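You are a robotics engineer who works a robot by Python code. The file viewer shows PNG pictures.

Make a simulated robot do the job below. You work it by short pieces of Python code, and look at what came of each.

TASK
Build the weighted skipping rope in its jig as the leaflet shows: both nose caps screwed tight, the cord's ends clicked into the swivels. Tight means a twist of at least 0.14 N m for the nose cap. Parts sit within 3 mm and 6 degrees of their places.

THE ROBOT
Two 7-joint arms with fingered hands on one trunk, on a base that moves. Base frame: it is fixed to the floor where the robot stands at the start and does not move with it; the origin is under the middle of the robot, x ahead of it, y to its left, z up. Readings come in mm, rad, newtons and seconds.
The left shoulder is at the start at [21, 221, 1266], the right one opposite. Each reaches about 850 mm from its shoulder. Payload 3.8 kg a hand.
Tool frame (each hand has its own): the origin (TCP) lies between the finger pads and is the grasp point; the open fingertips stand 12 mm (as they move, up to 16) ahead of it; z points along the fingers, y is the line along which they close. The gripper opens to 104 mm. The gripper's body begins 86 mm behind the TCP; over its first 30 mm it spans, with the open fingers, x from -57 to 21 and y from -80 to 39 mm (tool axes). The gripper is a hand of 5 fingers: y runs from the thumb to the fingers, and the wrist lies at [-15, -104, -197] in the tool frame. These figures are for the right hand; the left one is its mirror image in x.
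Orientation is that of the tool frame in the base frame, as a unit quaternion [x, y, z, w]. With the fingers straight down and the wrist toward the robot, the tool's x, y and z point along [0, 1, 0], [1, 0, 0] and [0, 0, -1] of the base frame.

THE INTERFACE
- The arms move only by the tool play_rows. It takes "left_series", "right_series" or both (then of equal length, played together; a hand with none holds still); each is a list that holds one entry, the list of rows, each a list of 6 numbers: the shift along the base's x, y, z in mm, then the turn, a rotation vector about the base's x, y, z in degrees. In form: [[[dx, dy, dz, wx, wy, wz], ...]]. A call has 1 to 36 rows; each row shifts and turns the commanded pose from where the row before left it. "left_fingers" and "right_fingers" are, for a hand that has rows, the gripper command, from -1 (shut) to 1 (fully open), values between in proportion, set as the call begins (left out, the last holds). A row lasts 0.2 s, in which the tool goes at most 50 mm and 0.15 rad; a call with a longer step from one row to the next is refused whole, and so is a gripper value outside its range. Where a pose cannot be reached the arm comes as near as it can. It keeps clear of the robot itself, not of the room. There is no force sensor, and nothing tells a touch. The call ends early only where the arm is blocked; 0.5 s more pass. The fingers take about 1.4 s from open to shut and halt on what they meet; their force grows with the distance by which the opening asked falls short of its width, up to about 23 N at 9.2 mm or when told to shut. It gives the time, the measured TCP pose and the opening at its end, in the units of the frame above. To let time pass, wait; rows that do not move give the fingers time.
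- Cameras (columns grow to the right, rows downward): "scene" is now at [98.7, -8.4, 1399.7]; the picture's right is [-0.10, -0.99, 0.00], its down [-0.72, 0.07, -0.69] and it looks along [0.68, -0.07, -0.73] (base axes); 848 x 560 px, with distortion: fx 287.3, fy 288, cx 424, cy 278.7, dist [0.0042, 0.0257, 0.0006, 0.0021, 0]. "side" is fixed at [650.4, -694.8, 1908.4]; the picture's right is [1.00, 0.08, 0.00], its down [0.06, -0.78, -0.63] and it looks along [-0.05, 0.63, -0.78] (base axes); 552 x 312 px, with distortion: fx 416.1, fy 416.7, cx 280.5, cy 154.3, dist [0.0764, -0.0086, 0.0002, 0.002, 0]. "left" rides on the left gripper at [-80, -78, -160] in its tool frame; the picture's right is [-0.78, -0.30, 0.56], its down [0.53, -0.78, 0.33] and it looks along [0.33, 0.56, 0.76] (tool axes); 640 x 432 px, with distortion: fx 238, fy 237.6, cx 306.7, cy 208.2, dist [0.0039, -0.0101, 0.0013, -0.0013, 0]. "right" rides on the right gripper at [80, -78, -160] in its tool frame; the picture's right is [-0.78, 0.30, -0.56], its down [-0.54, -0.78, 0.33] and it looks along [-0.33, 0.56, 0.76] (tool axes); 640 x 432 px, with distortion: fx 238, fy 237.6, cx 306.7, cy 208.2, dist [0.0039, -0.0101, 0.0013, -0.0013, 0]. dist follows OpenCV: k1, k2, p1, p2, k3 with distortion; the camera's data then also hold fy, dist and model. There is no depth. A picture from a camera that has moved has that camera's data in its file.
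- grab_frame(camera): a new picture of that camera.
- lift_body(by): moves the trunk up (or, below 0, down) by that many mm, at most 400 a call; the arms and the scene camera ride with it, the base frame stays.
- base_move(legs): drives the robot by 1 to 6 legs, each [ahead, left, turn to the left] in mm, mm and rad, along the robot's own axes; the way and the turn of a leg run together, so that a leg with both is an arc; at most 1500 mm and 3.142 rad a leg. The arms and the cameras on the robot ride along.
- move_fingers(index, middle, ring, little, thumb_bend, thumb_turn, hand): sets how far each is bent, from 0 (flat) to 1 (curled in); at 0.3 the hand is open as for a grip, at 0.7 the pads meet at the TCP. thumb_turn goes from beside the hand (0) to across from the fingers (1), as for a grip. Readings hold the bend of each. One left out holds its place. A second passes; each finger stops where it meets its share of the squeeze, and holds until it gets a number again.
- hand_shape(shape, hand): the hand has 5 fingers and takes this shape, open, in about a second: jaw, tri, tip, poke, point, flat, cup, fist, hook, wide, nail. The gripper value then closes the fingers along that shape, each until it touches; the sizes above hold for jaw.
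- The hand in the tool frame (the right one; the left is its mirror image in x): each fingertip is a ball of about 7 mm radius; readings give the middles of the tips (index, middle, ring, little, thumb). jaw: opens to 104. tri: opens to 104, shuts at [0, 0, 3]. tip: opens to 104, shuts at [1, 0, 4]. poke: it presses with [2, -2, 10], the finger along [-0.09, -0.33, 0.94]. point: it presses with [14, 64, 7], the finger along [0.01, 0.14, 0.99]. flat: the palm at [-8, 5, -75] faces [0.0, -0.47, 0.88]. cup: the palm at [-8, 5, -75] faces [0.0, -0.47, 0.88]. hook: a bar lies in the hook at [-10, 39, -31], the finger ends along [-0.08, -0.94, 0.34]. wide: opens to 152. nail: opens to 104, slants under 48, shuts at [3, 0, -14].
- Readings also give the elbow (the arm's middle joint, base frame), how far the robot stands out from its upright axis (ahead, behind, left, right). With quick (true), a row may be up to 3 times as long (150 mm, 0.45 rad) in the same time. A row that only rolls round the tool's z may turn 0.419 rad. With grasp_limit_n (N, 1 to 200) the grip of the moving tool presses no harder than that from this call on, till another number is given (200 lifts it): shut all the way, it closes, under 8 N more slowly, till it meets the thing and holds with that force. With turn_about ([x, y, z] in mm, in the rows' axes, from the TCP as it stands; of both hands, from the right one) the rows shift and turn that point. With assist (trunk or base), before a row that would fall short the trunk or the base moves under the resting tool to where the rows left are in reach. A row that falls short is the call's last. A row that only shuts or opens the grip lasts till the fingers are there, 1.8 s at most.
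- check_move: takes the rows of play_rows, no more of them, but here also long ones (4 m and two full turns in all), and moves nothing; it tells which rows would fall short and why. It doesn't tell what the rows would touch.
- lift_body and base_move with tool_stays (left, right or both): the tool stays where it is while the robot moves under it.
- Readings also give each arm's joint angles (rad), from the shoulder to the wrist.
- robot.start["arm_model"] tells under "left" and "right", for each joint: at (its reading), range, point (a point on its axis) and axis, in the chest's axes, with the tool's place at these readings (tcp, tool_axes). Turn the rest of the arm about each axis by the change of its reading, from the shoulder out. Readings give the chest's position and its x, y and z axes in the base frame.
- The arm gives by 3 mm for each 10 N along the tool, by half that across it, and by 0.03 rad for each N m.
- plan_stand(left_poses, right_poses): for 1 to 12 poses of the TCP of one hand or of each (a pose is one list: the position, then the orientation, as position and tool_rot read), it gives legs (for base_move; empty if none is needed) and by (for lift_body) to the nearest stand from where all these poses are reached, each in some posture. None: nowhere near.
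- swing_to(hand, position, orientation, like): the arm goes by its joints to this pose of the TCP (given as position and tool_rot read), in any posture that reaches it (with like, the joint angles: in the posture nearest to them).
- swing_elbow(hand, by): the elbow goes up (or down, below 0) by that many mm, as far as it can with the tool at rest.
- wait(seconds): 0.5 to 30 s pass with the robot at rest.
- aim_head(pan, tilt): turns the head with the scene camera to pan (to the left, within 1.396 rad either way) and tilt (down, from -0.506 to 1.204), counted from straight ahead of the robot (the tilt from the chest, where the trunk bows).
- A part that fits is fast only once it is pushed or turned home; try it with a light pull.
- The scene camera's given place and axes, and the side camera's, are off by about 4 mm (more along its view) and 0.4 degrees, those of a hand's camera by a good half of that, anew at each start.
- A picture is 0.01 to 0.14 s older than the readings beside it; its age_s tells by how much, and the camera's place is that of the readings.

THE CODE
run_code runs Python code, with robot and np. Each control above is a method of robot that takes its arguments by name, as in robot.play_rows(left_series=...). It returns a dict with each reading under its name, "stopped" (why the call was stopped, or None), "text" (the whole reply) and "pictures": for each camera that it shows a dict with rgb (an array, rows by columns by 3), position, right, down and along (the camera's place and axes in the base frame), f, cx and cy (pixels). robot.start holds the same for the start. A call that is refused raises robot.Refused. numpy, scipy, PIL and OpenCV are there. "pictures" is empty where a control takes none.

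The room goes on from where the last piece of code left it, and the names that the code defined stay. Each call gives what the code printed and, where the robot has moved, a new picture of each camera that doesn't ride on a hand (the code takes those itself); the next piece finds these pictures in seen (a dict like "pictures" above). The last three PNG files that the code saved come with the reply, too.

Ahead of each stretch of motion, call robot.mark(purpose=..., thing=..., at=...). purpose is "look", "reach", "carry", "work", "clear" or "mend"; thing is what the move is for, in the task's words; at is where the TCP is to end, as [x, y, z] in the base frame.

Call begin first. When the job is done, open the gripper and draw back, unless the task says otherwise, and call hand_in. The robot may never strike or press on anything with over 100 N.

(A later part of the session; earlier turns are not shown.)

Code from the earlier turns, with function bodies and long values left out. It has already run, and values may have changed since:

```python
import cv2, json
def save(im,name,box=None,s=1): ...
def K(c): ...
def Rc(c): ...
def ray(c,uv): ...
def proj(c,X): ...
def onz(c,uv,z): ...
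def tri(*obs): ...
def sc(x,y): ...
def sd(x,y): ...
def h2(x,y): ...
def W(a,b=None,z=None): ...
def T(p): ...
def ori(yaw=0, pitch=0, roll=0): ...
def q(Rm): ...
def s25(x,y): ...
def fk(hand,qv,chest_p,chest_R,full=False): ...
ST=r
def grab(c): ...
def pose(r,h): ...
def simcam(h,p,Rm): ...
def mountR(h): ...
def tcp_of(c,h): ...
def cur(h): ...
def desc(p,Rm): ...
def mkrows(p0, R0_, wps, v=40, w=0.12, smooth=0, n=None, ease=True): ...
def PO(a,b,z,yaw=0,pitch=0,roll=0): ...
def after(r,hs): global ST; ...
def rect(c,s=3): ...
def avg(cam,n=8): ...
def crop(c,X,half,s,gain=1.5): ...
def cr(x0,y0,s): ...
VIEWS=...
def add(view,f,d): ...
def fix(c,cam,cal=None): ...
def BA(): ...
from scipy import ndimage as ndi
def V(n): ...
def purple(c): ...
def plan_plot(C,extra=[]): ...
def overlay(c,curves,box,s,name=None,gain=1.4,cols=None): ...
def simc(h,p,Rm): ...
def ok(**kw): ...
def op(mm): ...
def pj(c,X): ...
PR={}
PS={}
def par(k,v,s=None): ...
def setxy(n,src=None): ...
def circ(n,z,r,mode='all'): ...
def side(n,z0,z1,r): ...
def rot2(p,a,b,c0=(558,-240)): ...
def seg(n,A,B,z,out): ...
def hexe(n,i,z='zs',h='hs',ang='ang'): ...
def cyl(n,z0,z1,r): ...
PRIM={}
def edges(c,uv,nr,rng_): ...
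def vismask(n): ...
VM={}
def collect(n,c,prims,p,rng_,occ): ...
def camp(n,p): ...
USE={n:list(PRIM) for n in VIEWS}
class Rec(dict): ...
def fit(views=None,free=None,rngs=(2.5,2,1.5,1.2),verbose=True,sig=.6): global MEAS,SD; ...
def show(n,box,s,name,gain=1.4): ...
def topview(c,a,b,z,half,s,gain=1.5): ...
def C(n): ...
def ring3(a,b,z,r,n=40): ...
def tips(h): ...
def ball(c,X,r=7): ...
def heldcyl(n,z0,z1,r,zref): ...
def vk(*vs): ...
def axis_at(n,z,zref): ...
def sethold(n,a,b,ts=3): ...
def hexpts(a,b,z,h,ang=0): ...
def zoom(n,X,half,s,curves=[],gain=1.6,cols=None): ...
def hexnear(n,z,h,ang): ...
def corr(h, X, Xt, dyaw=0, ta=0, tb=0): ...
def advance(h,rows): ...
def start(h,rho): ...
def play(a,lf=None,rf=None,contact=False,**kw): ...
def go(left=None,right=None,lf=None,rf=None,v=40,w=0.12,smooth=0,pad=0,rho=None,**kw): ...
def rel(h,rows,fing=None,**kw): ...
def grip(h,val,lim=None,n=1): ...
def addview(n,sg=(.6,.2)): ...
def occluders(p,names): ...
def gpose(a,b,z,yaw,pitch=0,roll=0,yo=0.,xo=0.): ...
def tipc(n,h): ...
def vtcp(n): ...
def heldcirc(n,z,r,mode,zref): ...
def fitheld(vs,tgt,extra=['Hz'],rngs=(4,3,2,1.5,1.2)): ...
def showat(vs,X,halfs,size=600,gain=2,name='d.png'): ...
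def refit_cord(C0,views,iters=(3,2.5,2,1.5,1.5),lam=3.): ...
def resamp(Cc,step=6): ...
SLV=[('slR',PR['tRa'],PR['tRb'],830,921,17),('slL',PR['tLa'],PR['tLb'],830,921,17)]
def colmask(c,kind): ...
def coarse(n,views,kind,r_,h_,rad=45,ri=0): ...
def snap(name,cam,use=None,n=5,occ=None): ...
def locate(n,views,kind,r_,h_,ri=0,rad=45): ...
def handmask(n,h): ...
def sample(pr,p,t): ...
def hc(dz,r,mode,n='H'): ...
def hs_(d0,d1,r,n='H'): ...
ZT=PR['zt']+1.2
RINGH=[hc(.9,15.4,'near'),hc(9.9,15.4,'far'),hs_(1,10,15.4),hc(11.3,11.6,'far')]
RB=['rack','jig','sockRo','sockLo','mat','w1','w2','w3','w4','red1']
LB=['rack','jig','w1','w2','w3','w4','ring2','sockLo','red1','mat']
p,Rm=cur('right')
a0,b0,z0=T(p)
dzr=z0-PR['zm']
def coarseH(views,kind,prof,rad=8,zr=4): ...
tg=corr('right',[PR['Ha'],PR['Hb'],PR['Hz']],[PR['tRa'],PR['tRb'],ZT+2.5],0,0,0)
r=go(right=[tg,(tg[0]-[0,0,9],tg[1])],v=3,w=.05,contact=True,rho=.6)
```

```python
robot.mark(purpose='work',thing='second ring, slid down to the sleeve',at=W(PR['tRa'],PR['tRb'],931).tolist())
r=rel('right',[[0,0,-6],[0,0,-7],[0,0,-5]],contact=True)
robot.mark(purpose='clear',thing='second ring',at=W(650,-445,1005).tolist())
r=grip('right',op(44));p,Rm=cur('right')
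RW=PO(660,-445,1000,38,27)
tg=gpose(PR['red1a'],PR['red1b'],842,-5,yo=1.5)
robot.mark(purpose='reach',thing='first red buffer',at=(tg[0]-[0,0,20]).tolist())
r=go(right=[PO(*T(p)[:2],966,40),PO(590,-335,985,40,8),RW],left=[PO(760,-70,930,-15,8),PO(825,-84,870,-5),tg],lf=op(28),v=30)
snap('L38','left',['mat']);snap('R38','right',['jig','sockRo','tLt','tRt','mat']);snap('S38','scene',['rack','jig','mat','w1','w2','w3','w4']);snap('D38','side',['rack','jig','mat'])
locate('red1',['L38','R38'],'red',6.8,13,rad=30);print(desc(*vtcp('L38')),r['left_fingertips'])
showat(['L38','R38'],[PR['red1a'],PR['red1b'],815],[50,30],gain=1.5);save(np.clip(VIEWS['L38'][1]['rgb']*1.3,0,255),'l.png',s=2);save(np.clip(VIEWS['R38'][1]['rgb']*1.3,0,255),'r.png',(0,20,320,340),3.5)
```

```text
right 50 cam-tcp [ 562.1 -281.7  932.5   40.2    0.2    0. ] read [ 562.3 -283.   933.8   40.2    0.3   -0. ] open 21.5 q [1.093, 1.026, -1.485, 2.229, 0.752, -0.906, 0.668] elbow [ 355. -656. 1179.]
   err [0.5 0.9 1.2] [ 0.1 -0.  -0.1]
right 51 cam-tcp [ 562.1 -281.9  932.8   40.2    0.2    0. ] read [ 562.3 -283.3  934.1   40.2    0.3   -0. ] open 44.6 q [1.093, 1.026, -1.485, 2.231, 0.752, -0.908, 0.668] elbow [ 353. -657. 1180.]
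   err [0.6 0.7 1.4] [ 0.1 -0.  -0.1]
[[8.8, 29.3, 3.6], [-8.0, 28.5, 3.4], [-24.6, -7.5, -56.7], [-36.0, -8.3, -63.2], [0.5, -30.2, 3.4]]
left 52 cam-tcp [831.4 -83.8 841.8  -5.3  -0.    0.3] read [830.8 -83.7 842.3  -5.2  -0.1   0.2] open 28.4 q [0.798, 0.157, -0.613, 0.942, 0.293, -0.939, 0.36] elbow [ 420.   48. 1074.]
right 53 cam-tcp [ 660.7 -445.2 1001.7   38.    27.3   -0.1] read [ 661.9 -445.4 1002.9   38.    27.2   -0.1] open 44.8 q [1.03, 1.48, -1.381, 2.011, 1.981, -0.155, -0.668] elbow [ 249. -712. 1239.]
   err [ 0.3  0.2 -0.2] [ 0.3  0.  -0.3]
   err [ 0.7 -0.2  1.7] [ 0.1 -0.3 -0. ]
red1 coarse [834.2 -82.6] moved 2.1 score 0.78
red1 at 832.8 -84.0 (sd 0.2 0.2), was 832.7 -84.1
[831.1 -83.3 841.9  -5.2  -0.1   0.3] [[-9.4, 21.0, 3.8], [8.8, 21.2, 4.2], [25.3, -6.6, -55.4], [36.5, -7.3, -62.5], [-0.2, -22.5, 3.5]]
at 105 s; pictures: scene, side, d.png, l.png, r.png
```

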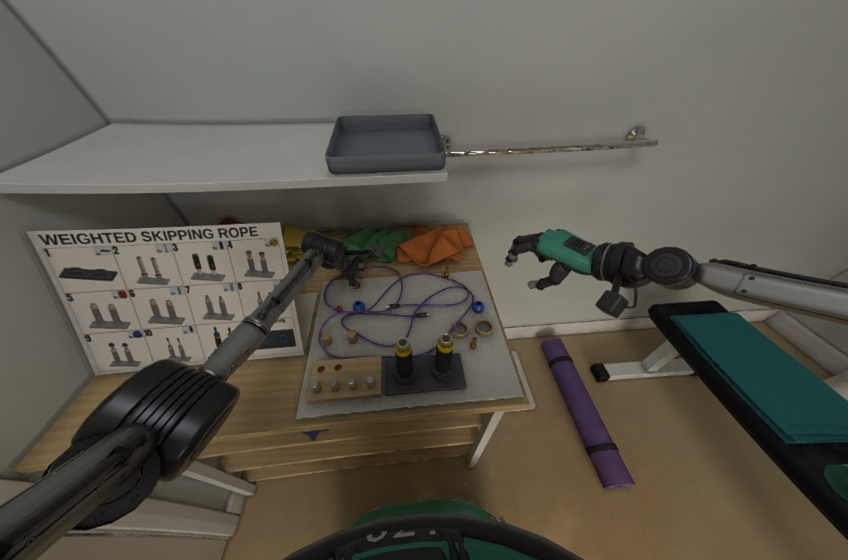

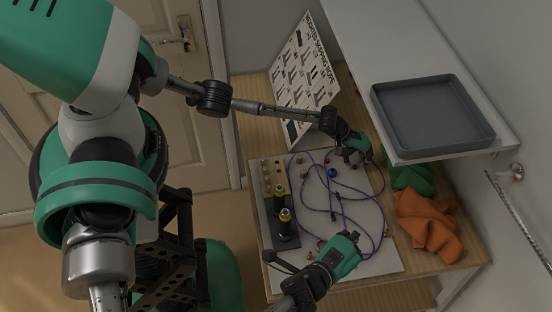

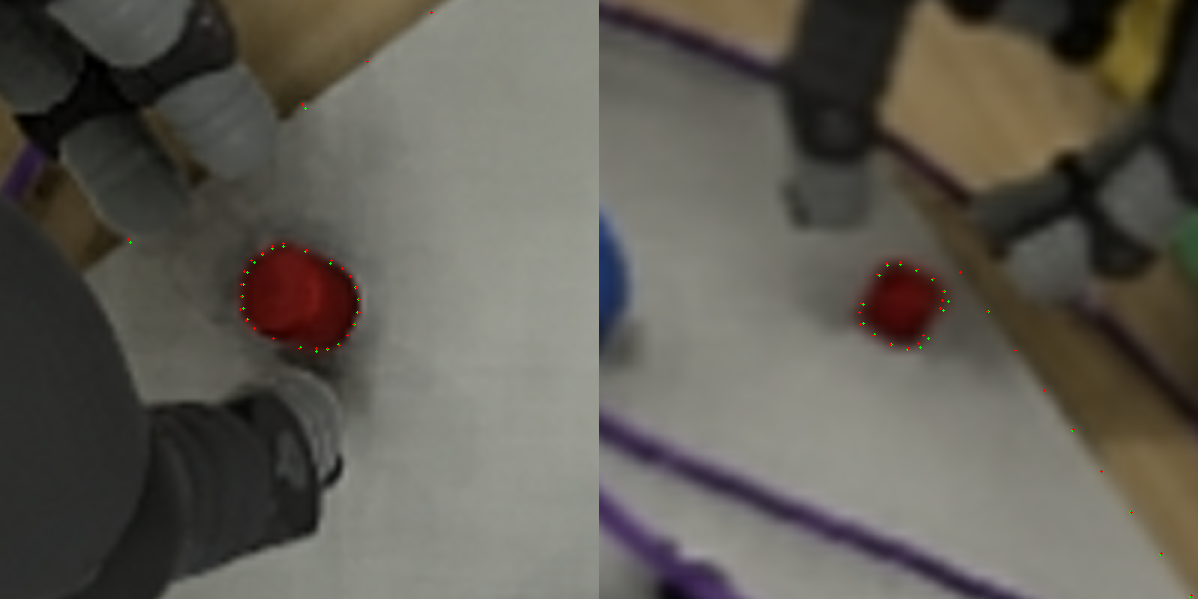

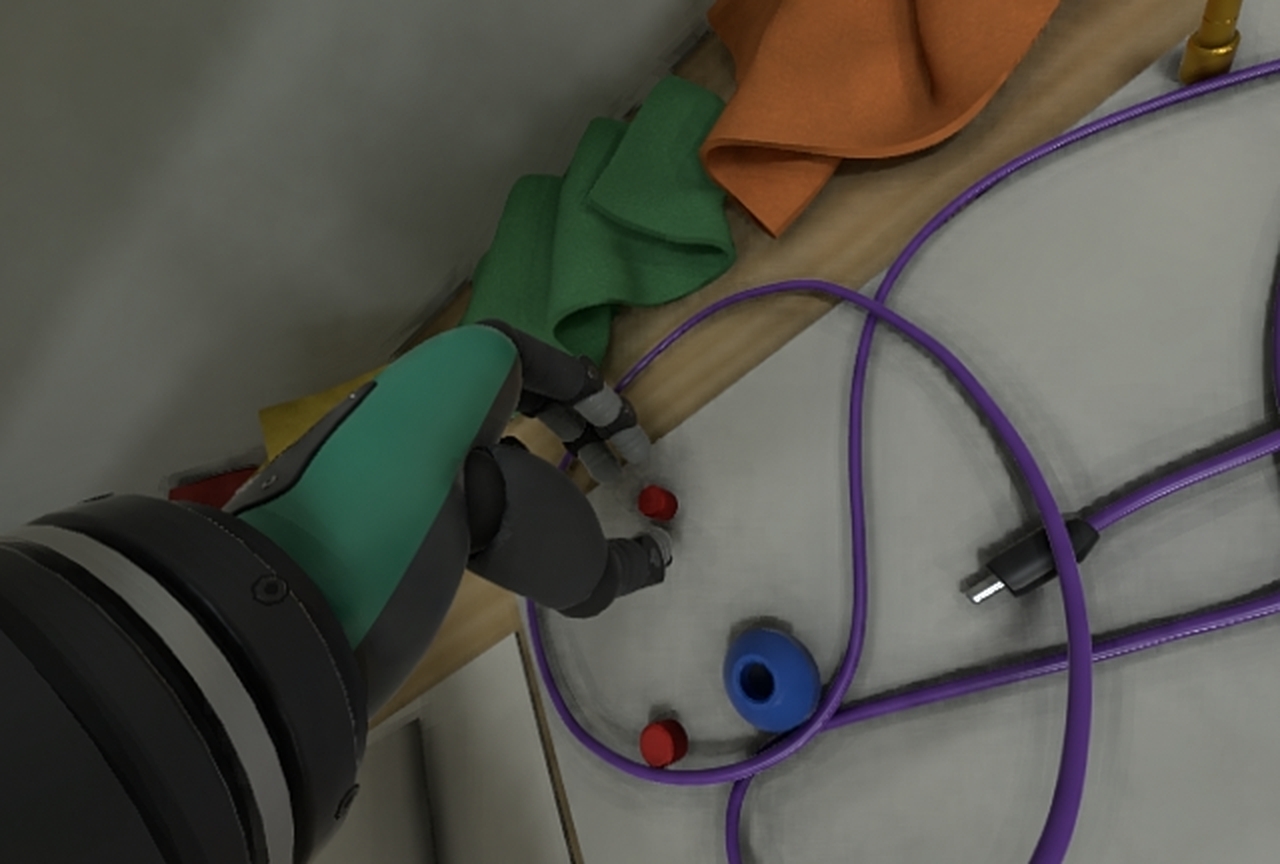

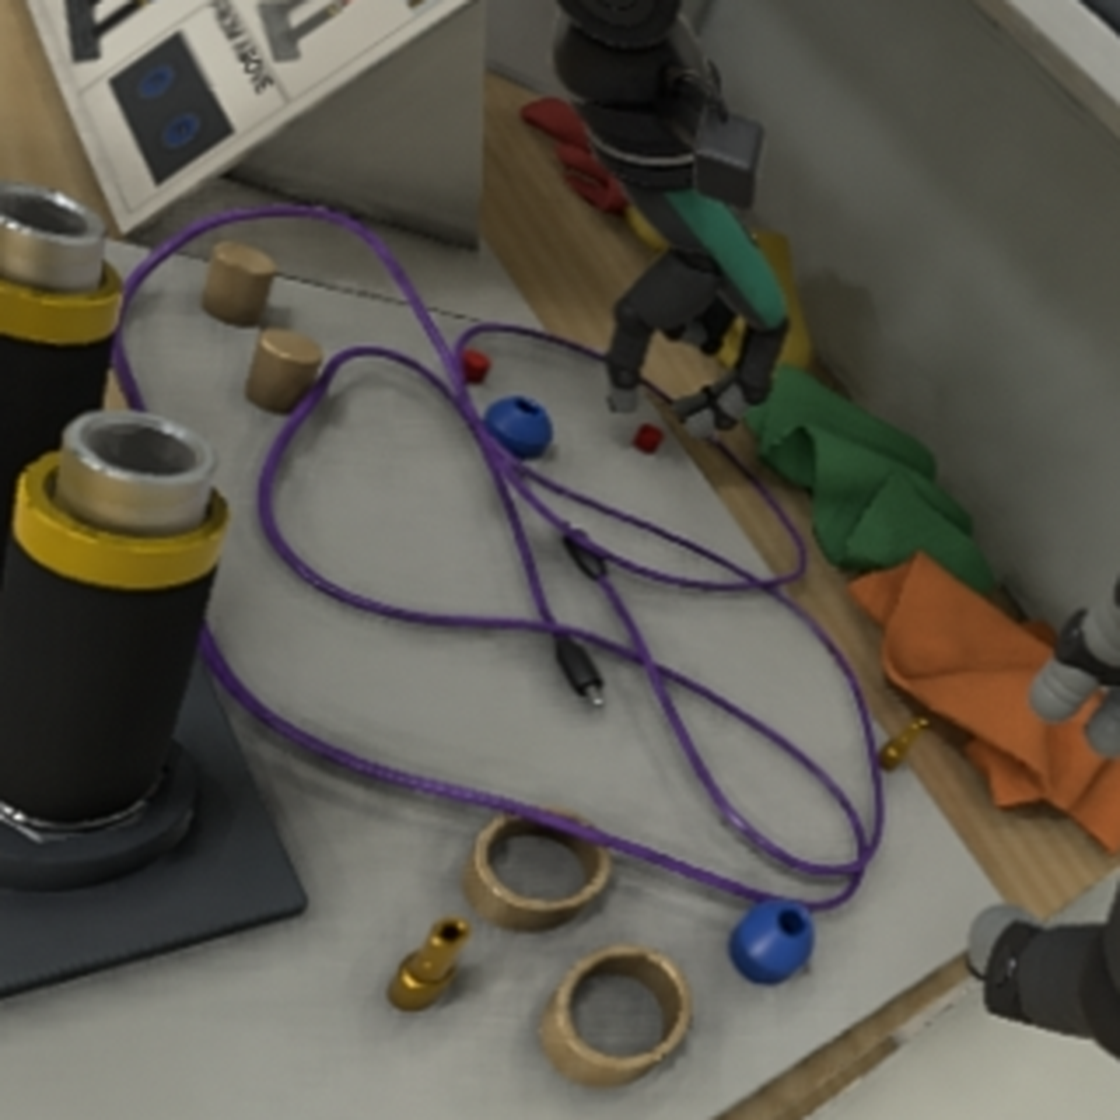

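```python
USE['R34']=['mat','red1'];fit(['L38','R34','L21','R6','L3'],free=['red1a','red1b','zred','zred0','rred']+vk('L38','R34'),rngs=(1.5,1.2),verbose=False);print({k:round(PR[k],1) for k in ['red1a','red1b','zred','zred0','rred']})
r=go(left=[gpose(PR['red1a'],PR['red1b'],821.5,-5,yo=1.5)],v=8,contact=True)
snap('L39','left',['mat']);locate('red1',['L39'],'red',6.8,13,rad=10);p,Rm=vtcp('L39');e=Rm.T@(W(PR['red1a'],PR['red1b'],817)-p);print(desc(p,Rm),e.round(1))
d=T(Rm@np.array([e[0],e[1]-1.5,0]))*.7
r=rel('left',[[d[0],d[1],0]]+[[0,0,0]]*7,-1,contact=True,grasp_limit_n=6);print(r['left_fingertips'])
snap('L40','left',['mat']);save(zoom('L40',W(PR['red1a'],PR['red1b'],815),40,8,tipc('L40','left')),'c.png')
```

```text
{'red1a': np.float64(832.8), 'red1b': np.float64(-84.2), 'zred': np.float64(821.4), 'zred0': np.float64(809.7), 'rred': np.float64(7.0)}
left 54 cam-tcp [831.8 -84.5 822.1  -5.1  -0.1   0.2] read [831.8 -82.8 821.7  -5.2  -0.1   0.2] open 28.4 q [0.798, 0.134, -0.616, 0.866, 0.286, -0.876, 0.354] elbow [ 421.   43. 1074.]
   err [ 0.4 -0.4  0.6] [ 0.2  0.  -0.1]
red1 coarse [834.8 -82.2] moved 2.8 score 0.96
red1 at 833.1 -84.0 (sd 0.3 0.2), was 832.8 -84.2
[830.9 -83.6 822.2  -5.1  -0.2   0.3] [-0.2  2.2  5.2]
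left 55 cam-tcp [831.8 -84.6 822.5  -5.1  -0.    0.1] read [831.7 -82.9 822.1  -5.2  -0.1   0.2] open 5.9 q [0.798, 0.134, -0.616, 0.867, 0.286, -0.876, 0.354] elbow [ 421.   43. 1074.]
   err [-0.  -0.3  1. ] [ 0.1  0.  -0.1]
[[-9.0, 8.7, 4.6], [7.8, 8.0, 4.0], [25.4, -4.6, -62.2], [36.4, -6.5, -68.3], [-0.9, -13.9, 3.0]]
at 108 s; pictures: scene, side, c.png
```

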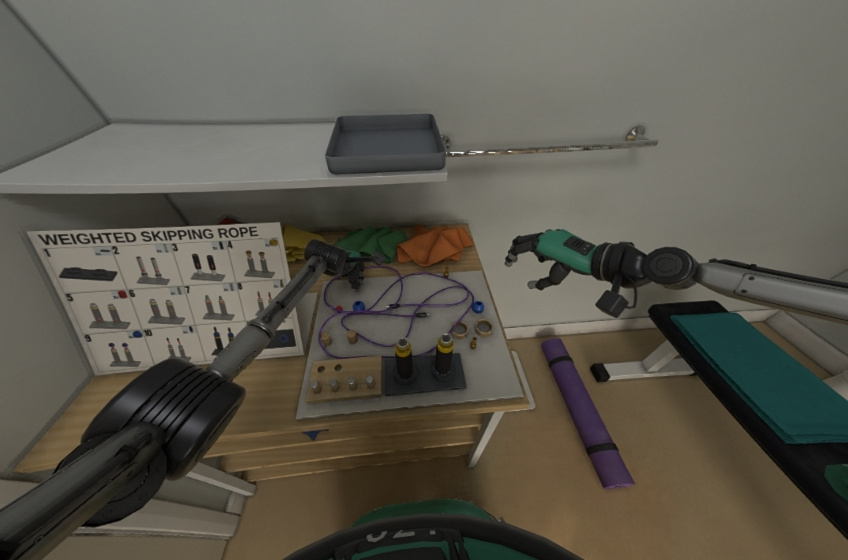

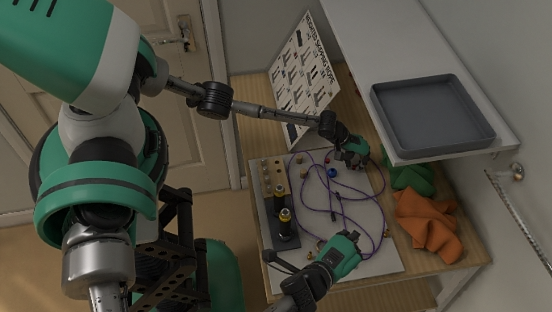

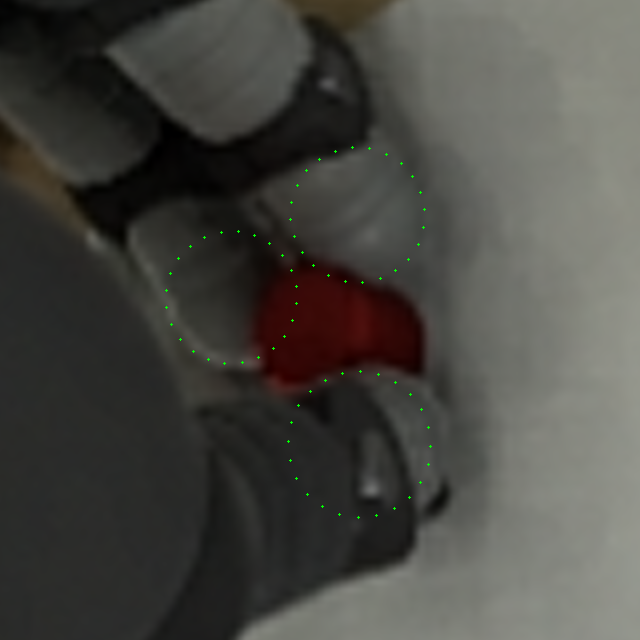

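```python
p,Rm=cur('left');a0,b0,z0=T(p);dzr=z0-PR['zm']
tg=gpose(PR['tRa'],PR['tRb'],ZT+3+dzr,-50,yo=-.5)
robot.mark(purpose='carry',thing='first red buffer into the right core',at=(tg[0]-[0,0,6]).tolist())
RW=PO(652,-442,1003,44,27)
r=go(left=[PO(a0,b0,845,-5),PO(790,-105,915,-10),PO(660,-215,985,-35),PO(575,-273,985,-50),PO(*T(tg[0])[:2],975,-50),tg],right=[RW],v=30);print(r['left_fingertips'])
LB2=['rack','jig','sockRo','sockLo','mat','w4','w3'];RB2=['jig','sockRo','mat']
def tubeprims(n): return [circ(n,'zt','rc','far'),('side',n,lambda p:(p[n+'a'],p[n+'b'],932,942,p['rc']),None)]
PRIM['tLt']=tubeprims('tL');PRIM['tRt']=tubeprims('tR')
SLV[:]=[('slR',PR['tRa'],PR['tRb'],830,931,17),('slL',PR['tLa'],PR['tLb'],830,931,17)]
snap('L41','left',LB2+['tLt']);snap('R41','right',RB2+['tLt'])
REDH=[hc(1.2,7,'near'),hc(13.2,7,'far'),hs_(1,13,7)]
sethold('H',PR['tRa'],PR['tRb'],5);par('Hz',ZT+3);PRIM['H']=REDH
fit(['R41','L41'],free=vk('R41','L41'),rngs=(2.5,1.5,1.2),verbose=False)
coarseH(['R41','L41'],'red',[(6.2,1.5),(6.2,7),(6,12.5),(2,14)],6,4)
fitheld(['L41','R41'],'tR',rngs=(2.5,2,1.5,1.2));print('above',PR['Hz']-ZT);showat(['L41','R41'],[PR['Ha'],PR['Hb'],948],[30,36],gain=1.8)
cs=[ring3(PR['tRa'],PR['tRb'],ZT,9.3,30)];X=W(PR['tRa'],PR['tRb'],948)
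save(np.hstack([zoom('L41',X,30,10,cs,1.8),zoom('R41',X,30,10,cs,1.8)]),'c.png')
```

```text
left 56 cam-tcp [ 560.7 -282.8  961.   -50.3    0.     0.2] read [ 558.8 -281.4  961.9  -50.3    0.1    0.1] open 6.0 q [0.536, 0.246, -0.887, 2.005, 0.471, -1.443, 0.204] elbow [ 356.   68. 1022.]
right 57 cam-tcp [ 651.8 -441.6 1003.7   44.3   27.2   -0.1] read [ 653.3 -443.5 1005.6   44.3   27.3   -0.1] open 44.8 q [0.932, 1.478, -1.262, 1.976, 2.36, -0.272, -1.091] elbow [ 246. -709. 1237.]
   err [0.6 0.7 0.3] [ 0.1 -0.1 -0.3]
   err [0.  0.5 1.3] [ 0.1 -0.2  0.2]
[[-9.0, 8.7, 4.6], [8.8, 8.9, 4.6], [24.6, -4.5, -64.0], [35.5, -5.5, -68.7], [0.3, -12.7, 2.5]]
coarse [ 557.9 -281.9  947.5] 0.54
L41 99 mad 0.18 [ 0.56 -0.13 -0.2   0.1  -0.01  0.03]
R41 53 mad 0.16 [-0.01  0.11 -0.16 -0.04 -0.04  0.01]
Ha 558.4(0.5), Hb -282.3(0.7), Hta 1.7(3.0), Htb -1.1(4.5), Hz 947.4(0.7)
OFF -1.41 0.84 tilt 1.7 -1.1
above 3.9370765041882123
at 112 s; pictures: scene, side, d.png, c.png
```

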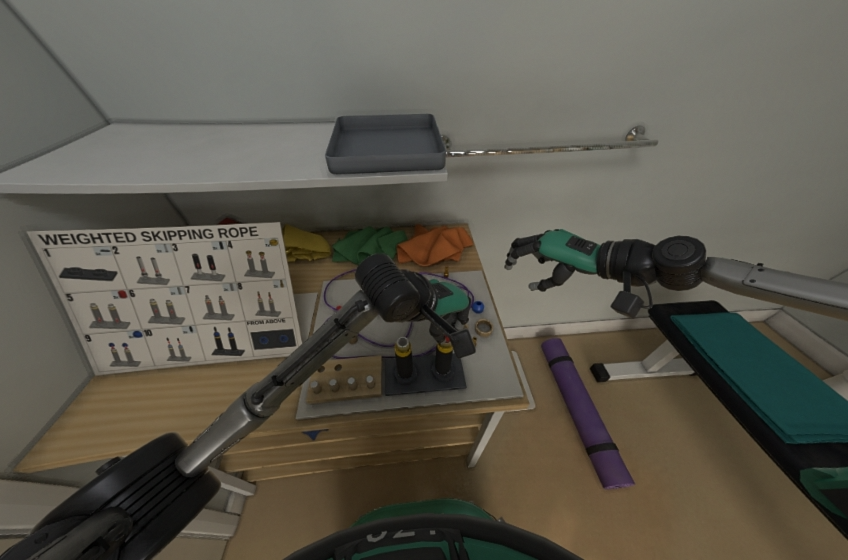

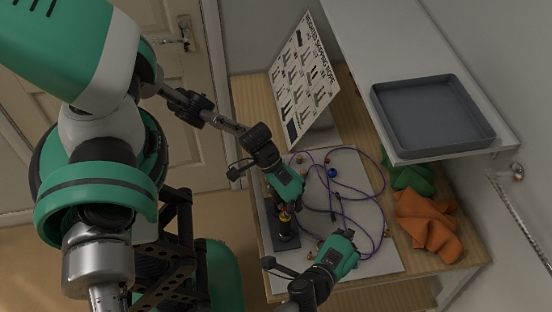

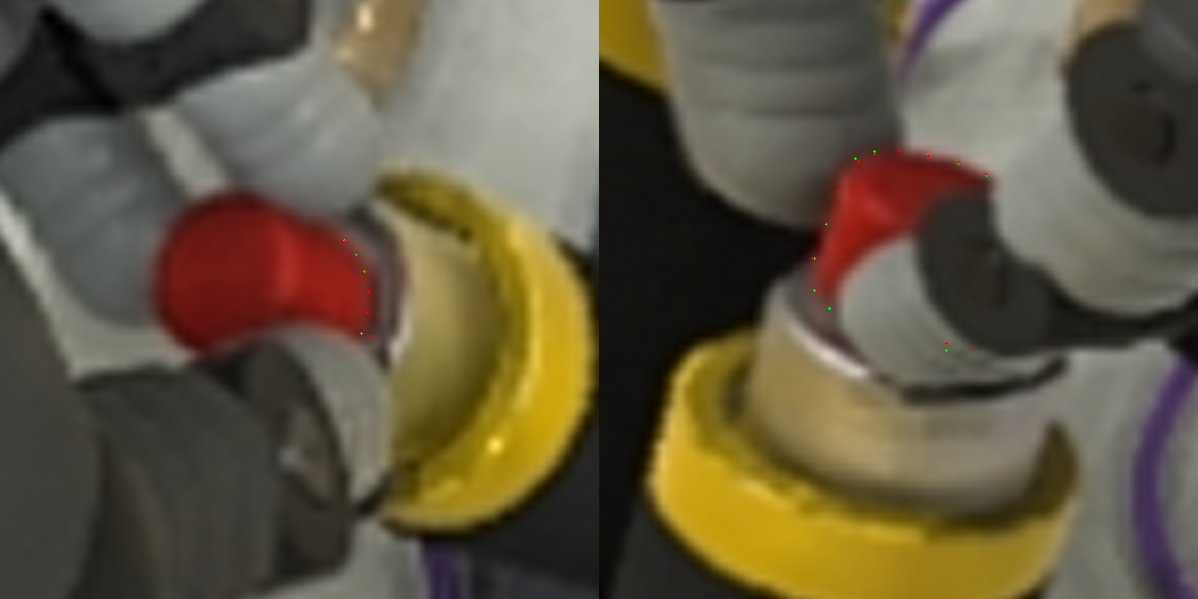

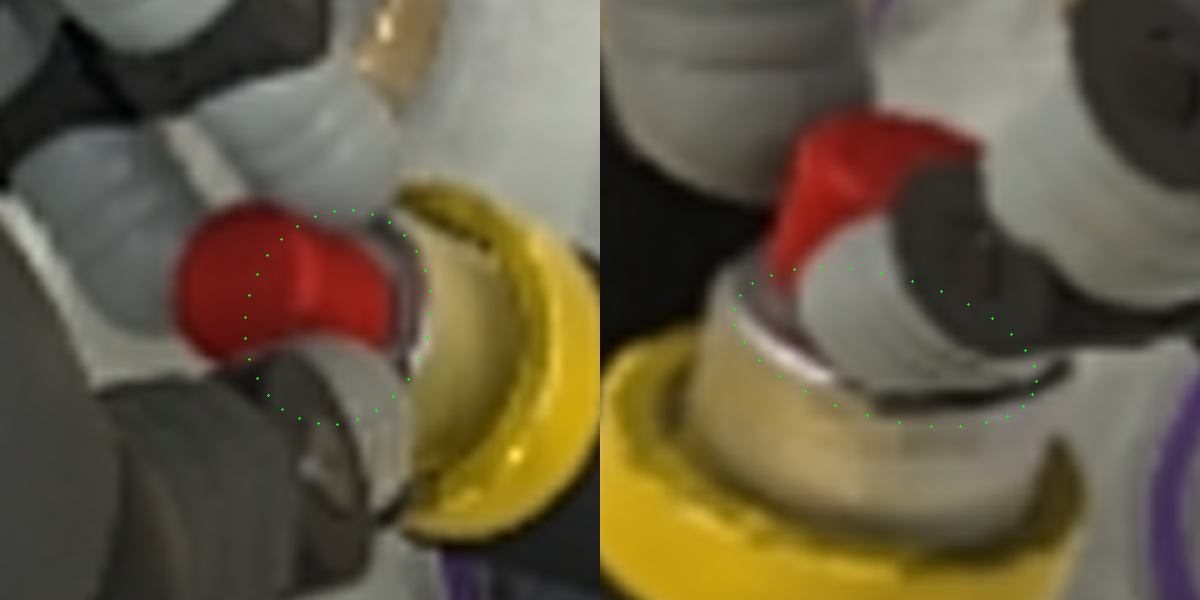

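```python
def unmask(v,kind,h,it=3):
    m=ndi.binary_dilation(colmask(VIEWS[v][1],kind),iterations=it)
    c=camp(v,{**PR,**{k:0 for k in vk(v)}});p,Rm=tcp_of(VIEWS[v][1],h);hm=np.zeros((432,640),np.uint8);t=np.array(ST[h+'_fingertips'][4])
    for X,r_ in ((t,7.5),(t+[0,-2,-8],8),(t+[0,-3,-16],8.5)):
        X=Rm@X+p;uv=pj(c,X[None])[0];cv2.circle(hm,(int(round(uv[0])),int(round(uv[1]))),int(r_*238/((X-c['position'])@c['along'])+1),1,-1)
    VM[v]=(VM[v]&~m)|(hm>0)
unmask('L41','red','left')
fitheld(['L41','R41'],'tR',rngs=(2,1.5,1.2,1.2));print('above',PR['Hz']-ZT);showat(['L41','R41'],[PR['Ha'],PR['Hb'],950],[25,30],gain=1.8)
```

```text
L41 112 mad 0.21 [ 0.5  -0.15 -0.19  0.11 -0.    0.05]
R41 54 mad 0.18 [-0.09  0.19 -0.23 -0.07 -0.04  0.03]
Ha 558.4(0.5), Hb -282.1(0.5), Hta 1.0(2.8), Htb -2.1(3.0), Hz 947.2(0.5)
OFF -1.45 0.97 tilt 1.0 -2.1
above 3.758544732781502
at 112 s; pictures: d.png
```

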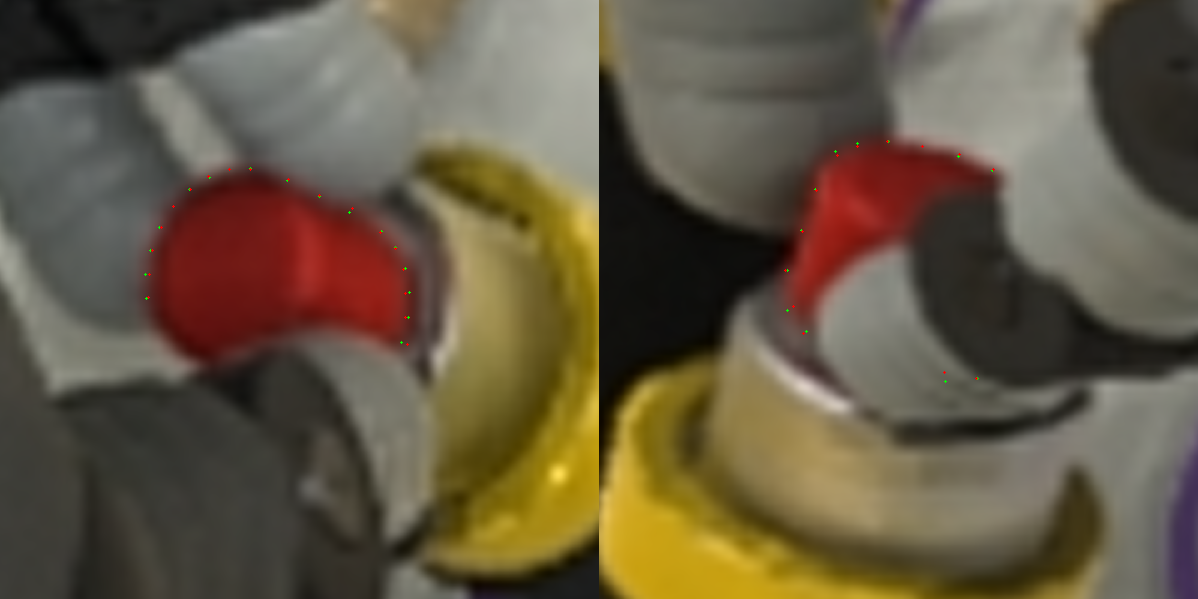

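```python
tg=corr('left',[PR['Ha'],PR['Hb'],PR['Hz']],[PR['tRa'],PR['tRb'],ZT+2.5],0,0,0)
r=go(left=[tg,(tg[0]-[0,0,5.5],tg[1])],v=2.5,contact=True,rho=.7);print(r['left_fingertips'])
def check_red(tn,vl,vr,z):
    snap(vl,'left',LB2+['tLt' if tn=='tR' else 'tRt']);snap(vr,'right',RB2+['tLt' if tn=='tR' else 'tRt']);unmask(vl,'red','left')
    sethold('H',PR[tn+'a'],PR[tn+'b'],5);par('Hz',z);PRIM['H']=REDH
    fit([vl,vr],free=vk(vl,vr),rngs=(2.5,1.5,1.2),verbose=False)
    coarseH([vl,vr],'red',[(6.2,3),(6.2,7),(6,12.5),(2,14)],5,4)
    fitheld([vl,vr],tn,rngs=(2.5,2,1.5,1.2));print('above',PR['Hz']-ZT);showat([vl,vr],[PR['Ha'],PR['Hb'],948],[28,32],gain=1.8)
check_red('tR','L42','R42',ZT-3)
```

```text
left 58 cam-tcp [ 563.1 -285.8  956.3  -50.3    0.3    0.1] read [ 561.3 -284.4  957.5  -50.3    0.4    0.2] open 6.7 q [0.534, 0.243, -0.888, 1.99, 0.468, -1.426, 0.201] elbow [ 358.   66. 1018.]
   err [ 1.3 -1.6  2.2] [-0.3 -0.2 -0.1]
[[-8.2, 8.0, 3.8], [9.7, 8.1, 2.4], [24.6, -4.5, -64.0], [36.7, -6.4, -68.5], [0.3, -12.7, 2.5]]
coarse [ 559.7 -283.3  944.5] 0.54
L42 103 mad 0.15 [ 0.16  0.12 -0.74  0.28  0.05  0.02]
R42 55 mad 0.59 [0.04 0.08 0.05 0.13 0.04 0.08]
Ha 559.4(0.6), Hb -283.6(0.5), Hta -0.4(4.0), Htb -2.5(3.0), Hz 944.9(0.7)
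OFF -0.47 -0.46 tilt -0.4 -2.5
above 1.4305942391249573
at 114 s; pictures: scene, side, d.png
```

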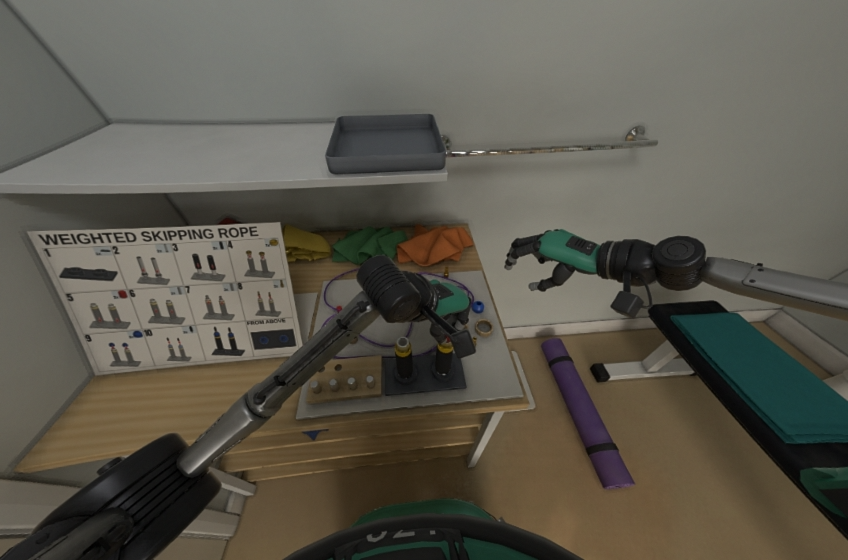

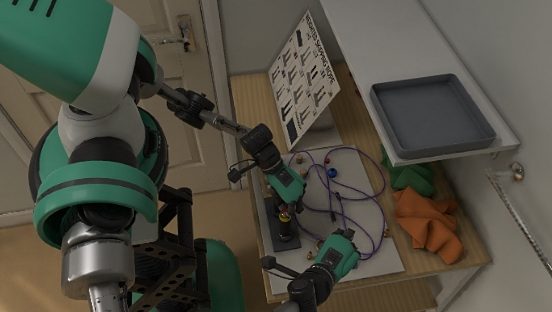

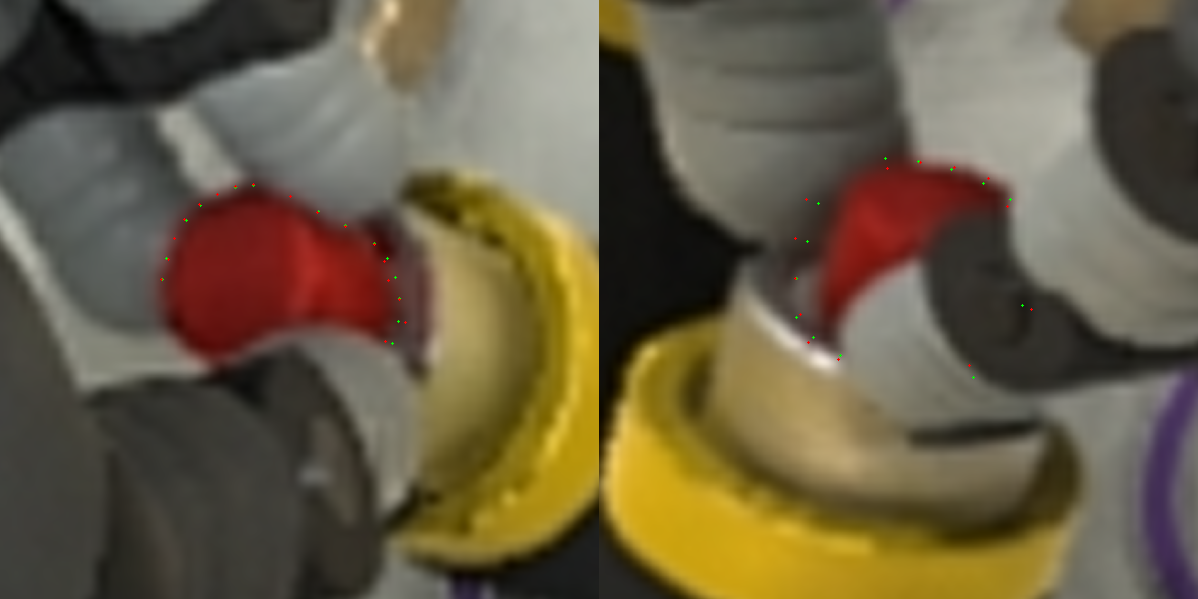

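```python
for k in vk('R42'): PR[k]=PR[k.replace('R42','R41')]
PR['Ha']=561;PR['Hb']=-284.3;PR['Hz']=942.8;PR['Hta']=PR['Htb']=0
PRIM['H']=[hc(13.2,7,'far'),hs_(4,13,7)]
fit(['L42','R42'],free=['Ha','Hb','Hz','Hta','Htb'],rngs=(1.5,1.2,1,1));print(PR['Ha']-PR['tRa'],PR['Hb']-PR['tRb'],PR['Hz']-ZT,desc(*vtcp('L42')),desc(*vtcp('L41')))
showat(['L42','R42'],[PR['Ha'],PR['Hb'],948],[28,32],gain=1.8)
cs=[ring3(PR['tRa'],PR['tRb'],PR['zt'],11,40),ring3(PR['tRa'],PR['tRb'],ZT-1.5,7.5,30),ring3(PR['tRa'],PR['tRb'],930.5,15.2,50)];X=W(PR['tRa'],PR['tRb'],946)
save(np.hstack([zoom('L42',X,28,11,cs,1.8),zoom('R42',X,28,11,cs,1.8)]),'c.png')
```

```text
L42 92 mad 0.14 [ 0.16  0.12 -0.74  0.28  0.05  0.02]
R42 35 mad 0.74 [-0.09  0.19 -0.23 -0.07 -0.04  0.03]
Ha 560.7(0.7), Hb -283.9(0.7), Hta -0.5(4.1), Htb -1.5(3.8), Hz 943.3(0.7)
0.825842934875709 -0.8140451950465035 -0.21243337465853074 [ 562.4 -284.6  956.6  -50.1    0.1    0.2] [ 560.1 -282.7  960.9  -50.2   -0.1    0.2]
at 114 s; pictures: d.png, c.png
```

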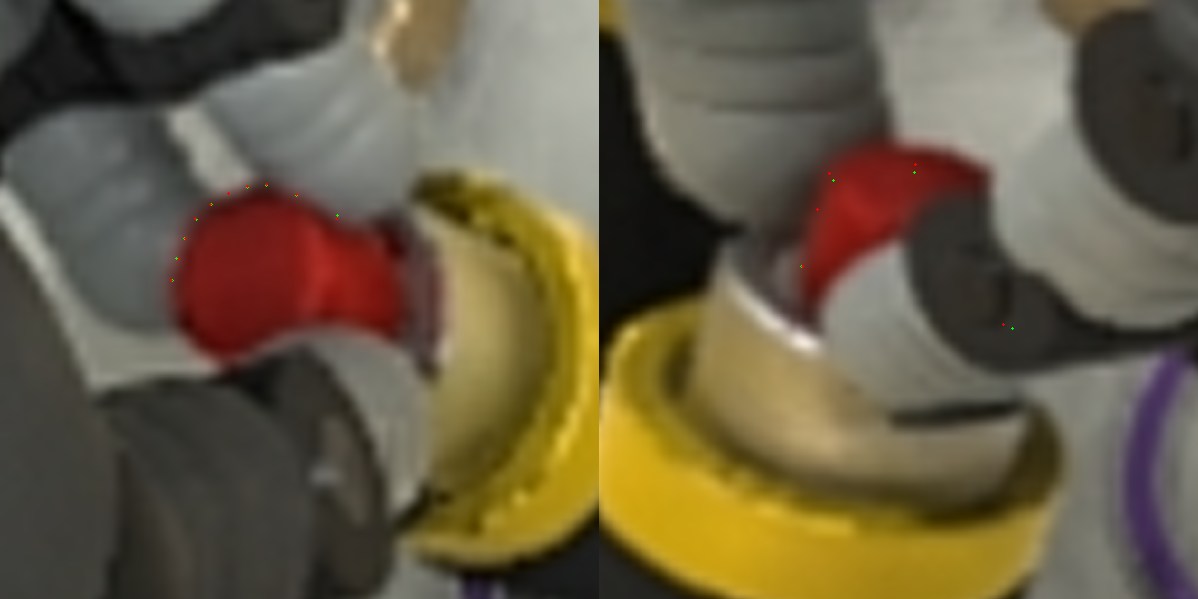

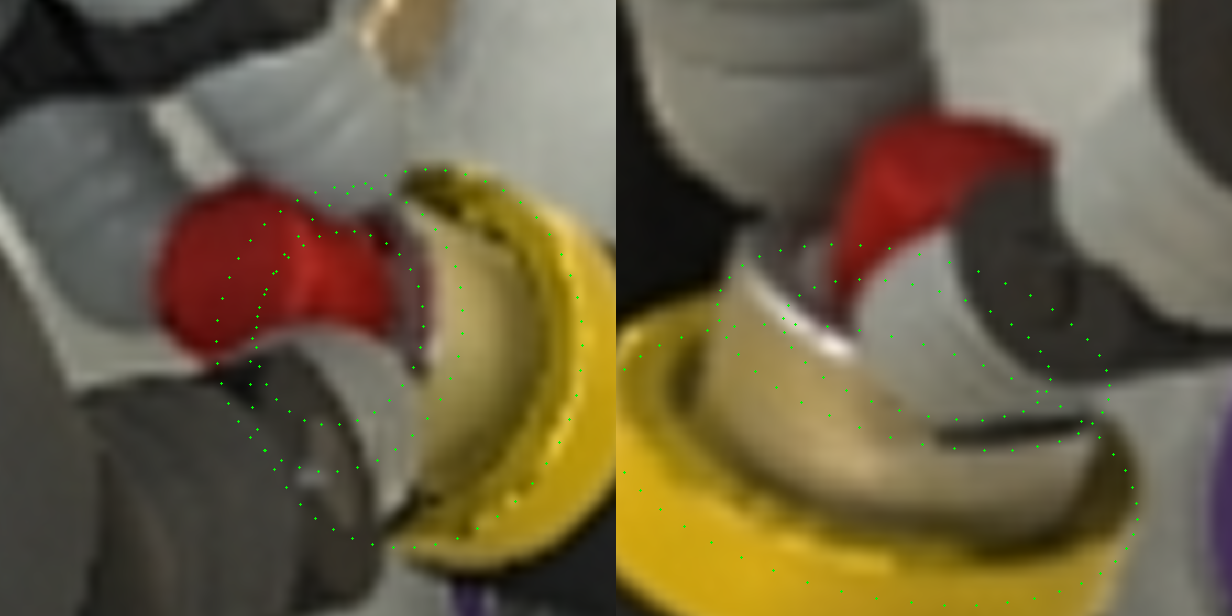

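```python
def shift(va,vb,box):
    A=VIEWS[va][1]['rgb'].mean(2).astype(np.float32);B=VIEWS[vb][1]['rgb'].mean(2).astype(np.float32);x0,y0,x1,y1=box
    m=np.zeros(A.shape,np.uint8);m[y0:y1,x0:x1]=1
    try: _,M=cv2.findTransformECC(A[y0:y1,x0:x1],B,np.array([[1,0,x0],[0,1,y0]],np.float32),cv2.MOTION_TRANSLATION,(3,100,1e-5),None,3)
    except Exception as e: return None
    return (M[:,2]-[x0,y0]).round(2)
save(np.hstack([VIEWS['R41'][1]['rgb'][60:340,:220],VIEWS['R42'][1]['rgb'][60:340,:220]])*1.3,'c.png',s=3)
for nm_,box in dict(holders=(140,250,220,330),ringR=(45,175,95,200),sock=(15,265,110,310),tubeL=(20,80,70,125),plug=(160,200,215,250)).items(): print(nm_,shift('R41','R42',box))
print(desc(*tcp_of(VIEWS['R41'][1],'right')),desc(*tcp_of(VIEWS['R42'][1],'right')))
X=W(np.array([[659,-398,820],[560,-283,931],[560,-203,940]]));print(pj(C('R42'),X)-pj(C('R41'),X))
```

```text
holders [0.07 0.05]
ringR [-0.27  0.38]
sock [0.14 0.05]
tubeL [2.66 4.33]
plug [0.03 0.03]
[ 651.8 -441.6 1003.7   44.3   27.2   -0.1] [ 651.9 -440.8 1004.4   44.2   27.3    0. ]
[[-0.03961311  1.44906229]
 [-0.14408468  1.79606741]
 [-0.1584713   1.81469209]]
at 114 s; pictures: c.png
```

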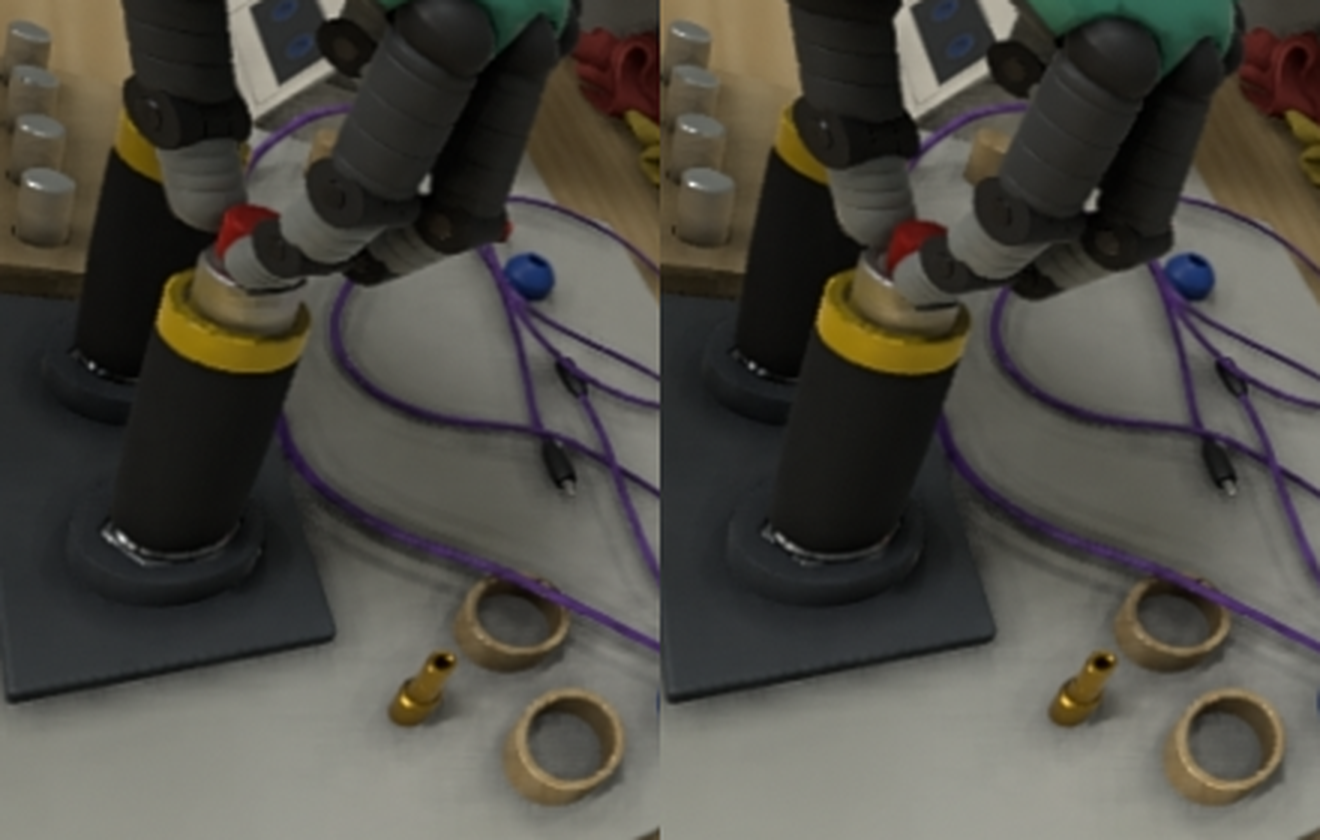

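```python
def samepose(new,old):
    c=VIEWS[new][1];o=VIEWS[old][1]
    for k in('position','right','down','along'): c[k]=o[k]
    c.pop('_M',None)
    for i in range(6): PR['%s_%d'%(new,i)]=PR['%s_%d'%(old,i)];PS['%s_%d'%(new,i)]=(PR['%s_%d'%(old,i)],.25 if i<3 else .05)
for n,s in (('hoL','core1'),('hoR','core2'),('pgL','sleeve1'),('pgR','sleeve2')): par(n+'a',PR[s+'a']);par(n+'b',PR[s+'b'])
for k,v in dict(zho=819,zho0=809,rho=20.5,rhi=18,zhi=820,zpg=833,zpg0=809,rpg=11.5).items(): par(k,v)
for n in('hoL','hoR'): PRIM[n]=cyl(n,'zho0','zho','rho')
for n in('pgL','pgR'): PRIM[n]=cyl(n,'zpg0','zpg','rpg')
HV=['R14','R20','L20','L25','L28','R25','L17','R38','L11','L14']
for v in HV:
    USE[v]=USE[v]+['hoL','hoR']+(['pgL','pgR'] if v in('L25','L28','R38') else [])
USE['R31']+=['pgL','pgR'];USE['R36']+=['pgL','pgR'];USE['R31'].remove('H');USE['R36'].remove('H')
keys=[n+k for n in('hoL','hoR','pgL','pgR') for k in 'ab']+['zho','zho0','rho','zpg','zpg0','rpg']
for v in HV: USE[v]=[k for k in USE[v] if k not in('H','ring1','ring2')]
fit(HV+['R31','R36'],free=keys,rngs=(3,2.5,2,1.5,1.2),verbose=False);print({k:round(float(PR[k]),1) for k in keys})
LB2=['rack','jig','sockRo','sockLo','mat','w4','w3','w2','w1','hoL','hoR','pgL','pgR'];RB2=['jig','sockRo','sockLo','mat','hoL','hoR','w4','w3','rack']
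USE['R41']=RB2+['H'];USE['L41']=LB2+['tLt','H'];USE['R42']=RB2+['H'];USE['L42']=LB2+['tLt','H']
for v in('R41','L41','L42'): USE[v].remove('H')
fit(['R41','L41','L42'],free=vk('R41','L41','L42'),rngs=(2,1.5,1.2));samepose('R42','R41');USE['L42'].append('H')
PR['Ha']=560.7;PR['Hb']=-284;PR['Hz']=943.3;PR['Hta']=PR['Htb']=0
fit(['L42','R42'],free=['Ha','Hb','Hz','Hta','Htb'],rngs=(2,1.5,1.2,1));print(PR['Ha']-PR['tRa'],PR['Hb']-PR['tRb'],PR['Hz']-ZT,desc(*vtcp('L42')),desc(*vtcp('L41')))
showat(['L42','R42'],[PR['Ha'],PR['Hb'],948],[28,32],gain=1.8)
cs=[ring3(PR['tRa'],PR['tRb'],PR['zt'],11,40),ring3(PR['tRa'],PR['tRb'],ZT,9.5,30),ring3(PR['tRa'],PR['tRb'],930.5,15.2,50)];X=W(PR['tRa'],PR['tRb'],946)
save(np.hstack([zoom('L42',X,28,11,cs,1.8),zoom('R42',X,28,11,cs,1.8)]),'c.png')
```

```text
{'hoLa': 659.0, 'hoLb': -338.2, 'hoRa': 658.2, 'hoRb': -398.7, 'pgLa': 660.1, 'pgLb': -24.0, 'pgRa': 659.8, 'pgRb': -83.6, 'zho': 820.9, 'zho0': 807.1, 'rho': 19.7, 'zpg': 838.3, 'zpg0': 808.9, 'rpg': 10.3}
R41 147 mad 0.31 [-0.03  0.29 -0.44  0.01 -0.06 -0.04]
L41 175 mad 0.22 [ 0.63 -0.29 -0.45  0.12  0.03  0.03]
L42 165 mad 0.18 [ 0.12  0.13 -1.13  0.25  0.08  0.02]

L42 173 mad 0.18 [ 0.12  0.13 -1.13  0.25  0.08  0.02]
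R42 157 mad 0.32 [-0.03  0.29 -0.44  0.01 -0.06 -0.04]
Ha 560.6(0.7), Hb -283.7(0.6), Hta -0.7(4.3), Htb -2.3(3.7), Hz 943.9(0.4)
0.7120054460367555 -0.5640182634789994 0.4041141651161979 [ 562.3 -284.6  957.   -50.1    0.2    0.2] [ 560.  -282.7  961.1  -50.2   -0.1    0.2]
at 114 s; pictures: d.png, c.png
```

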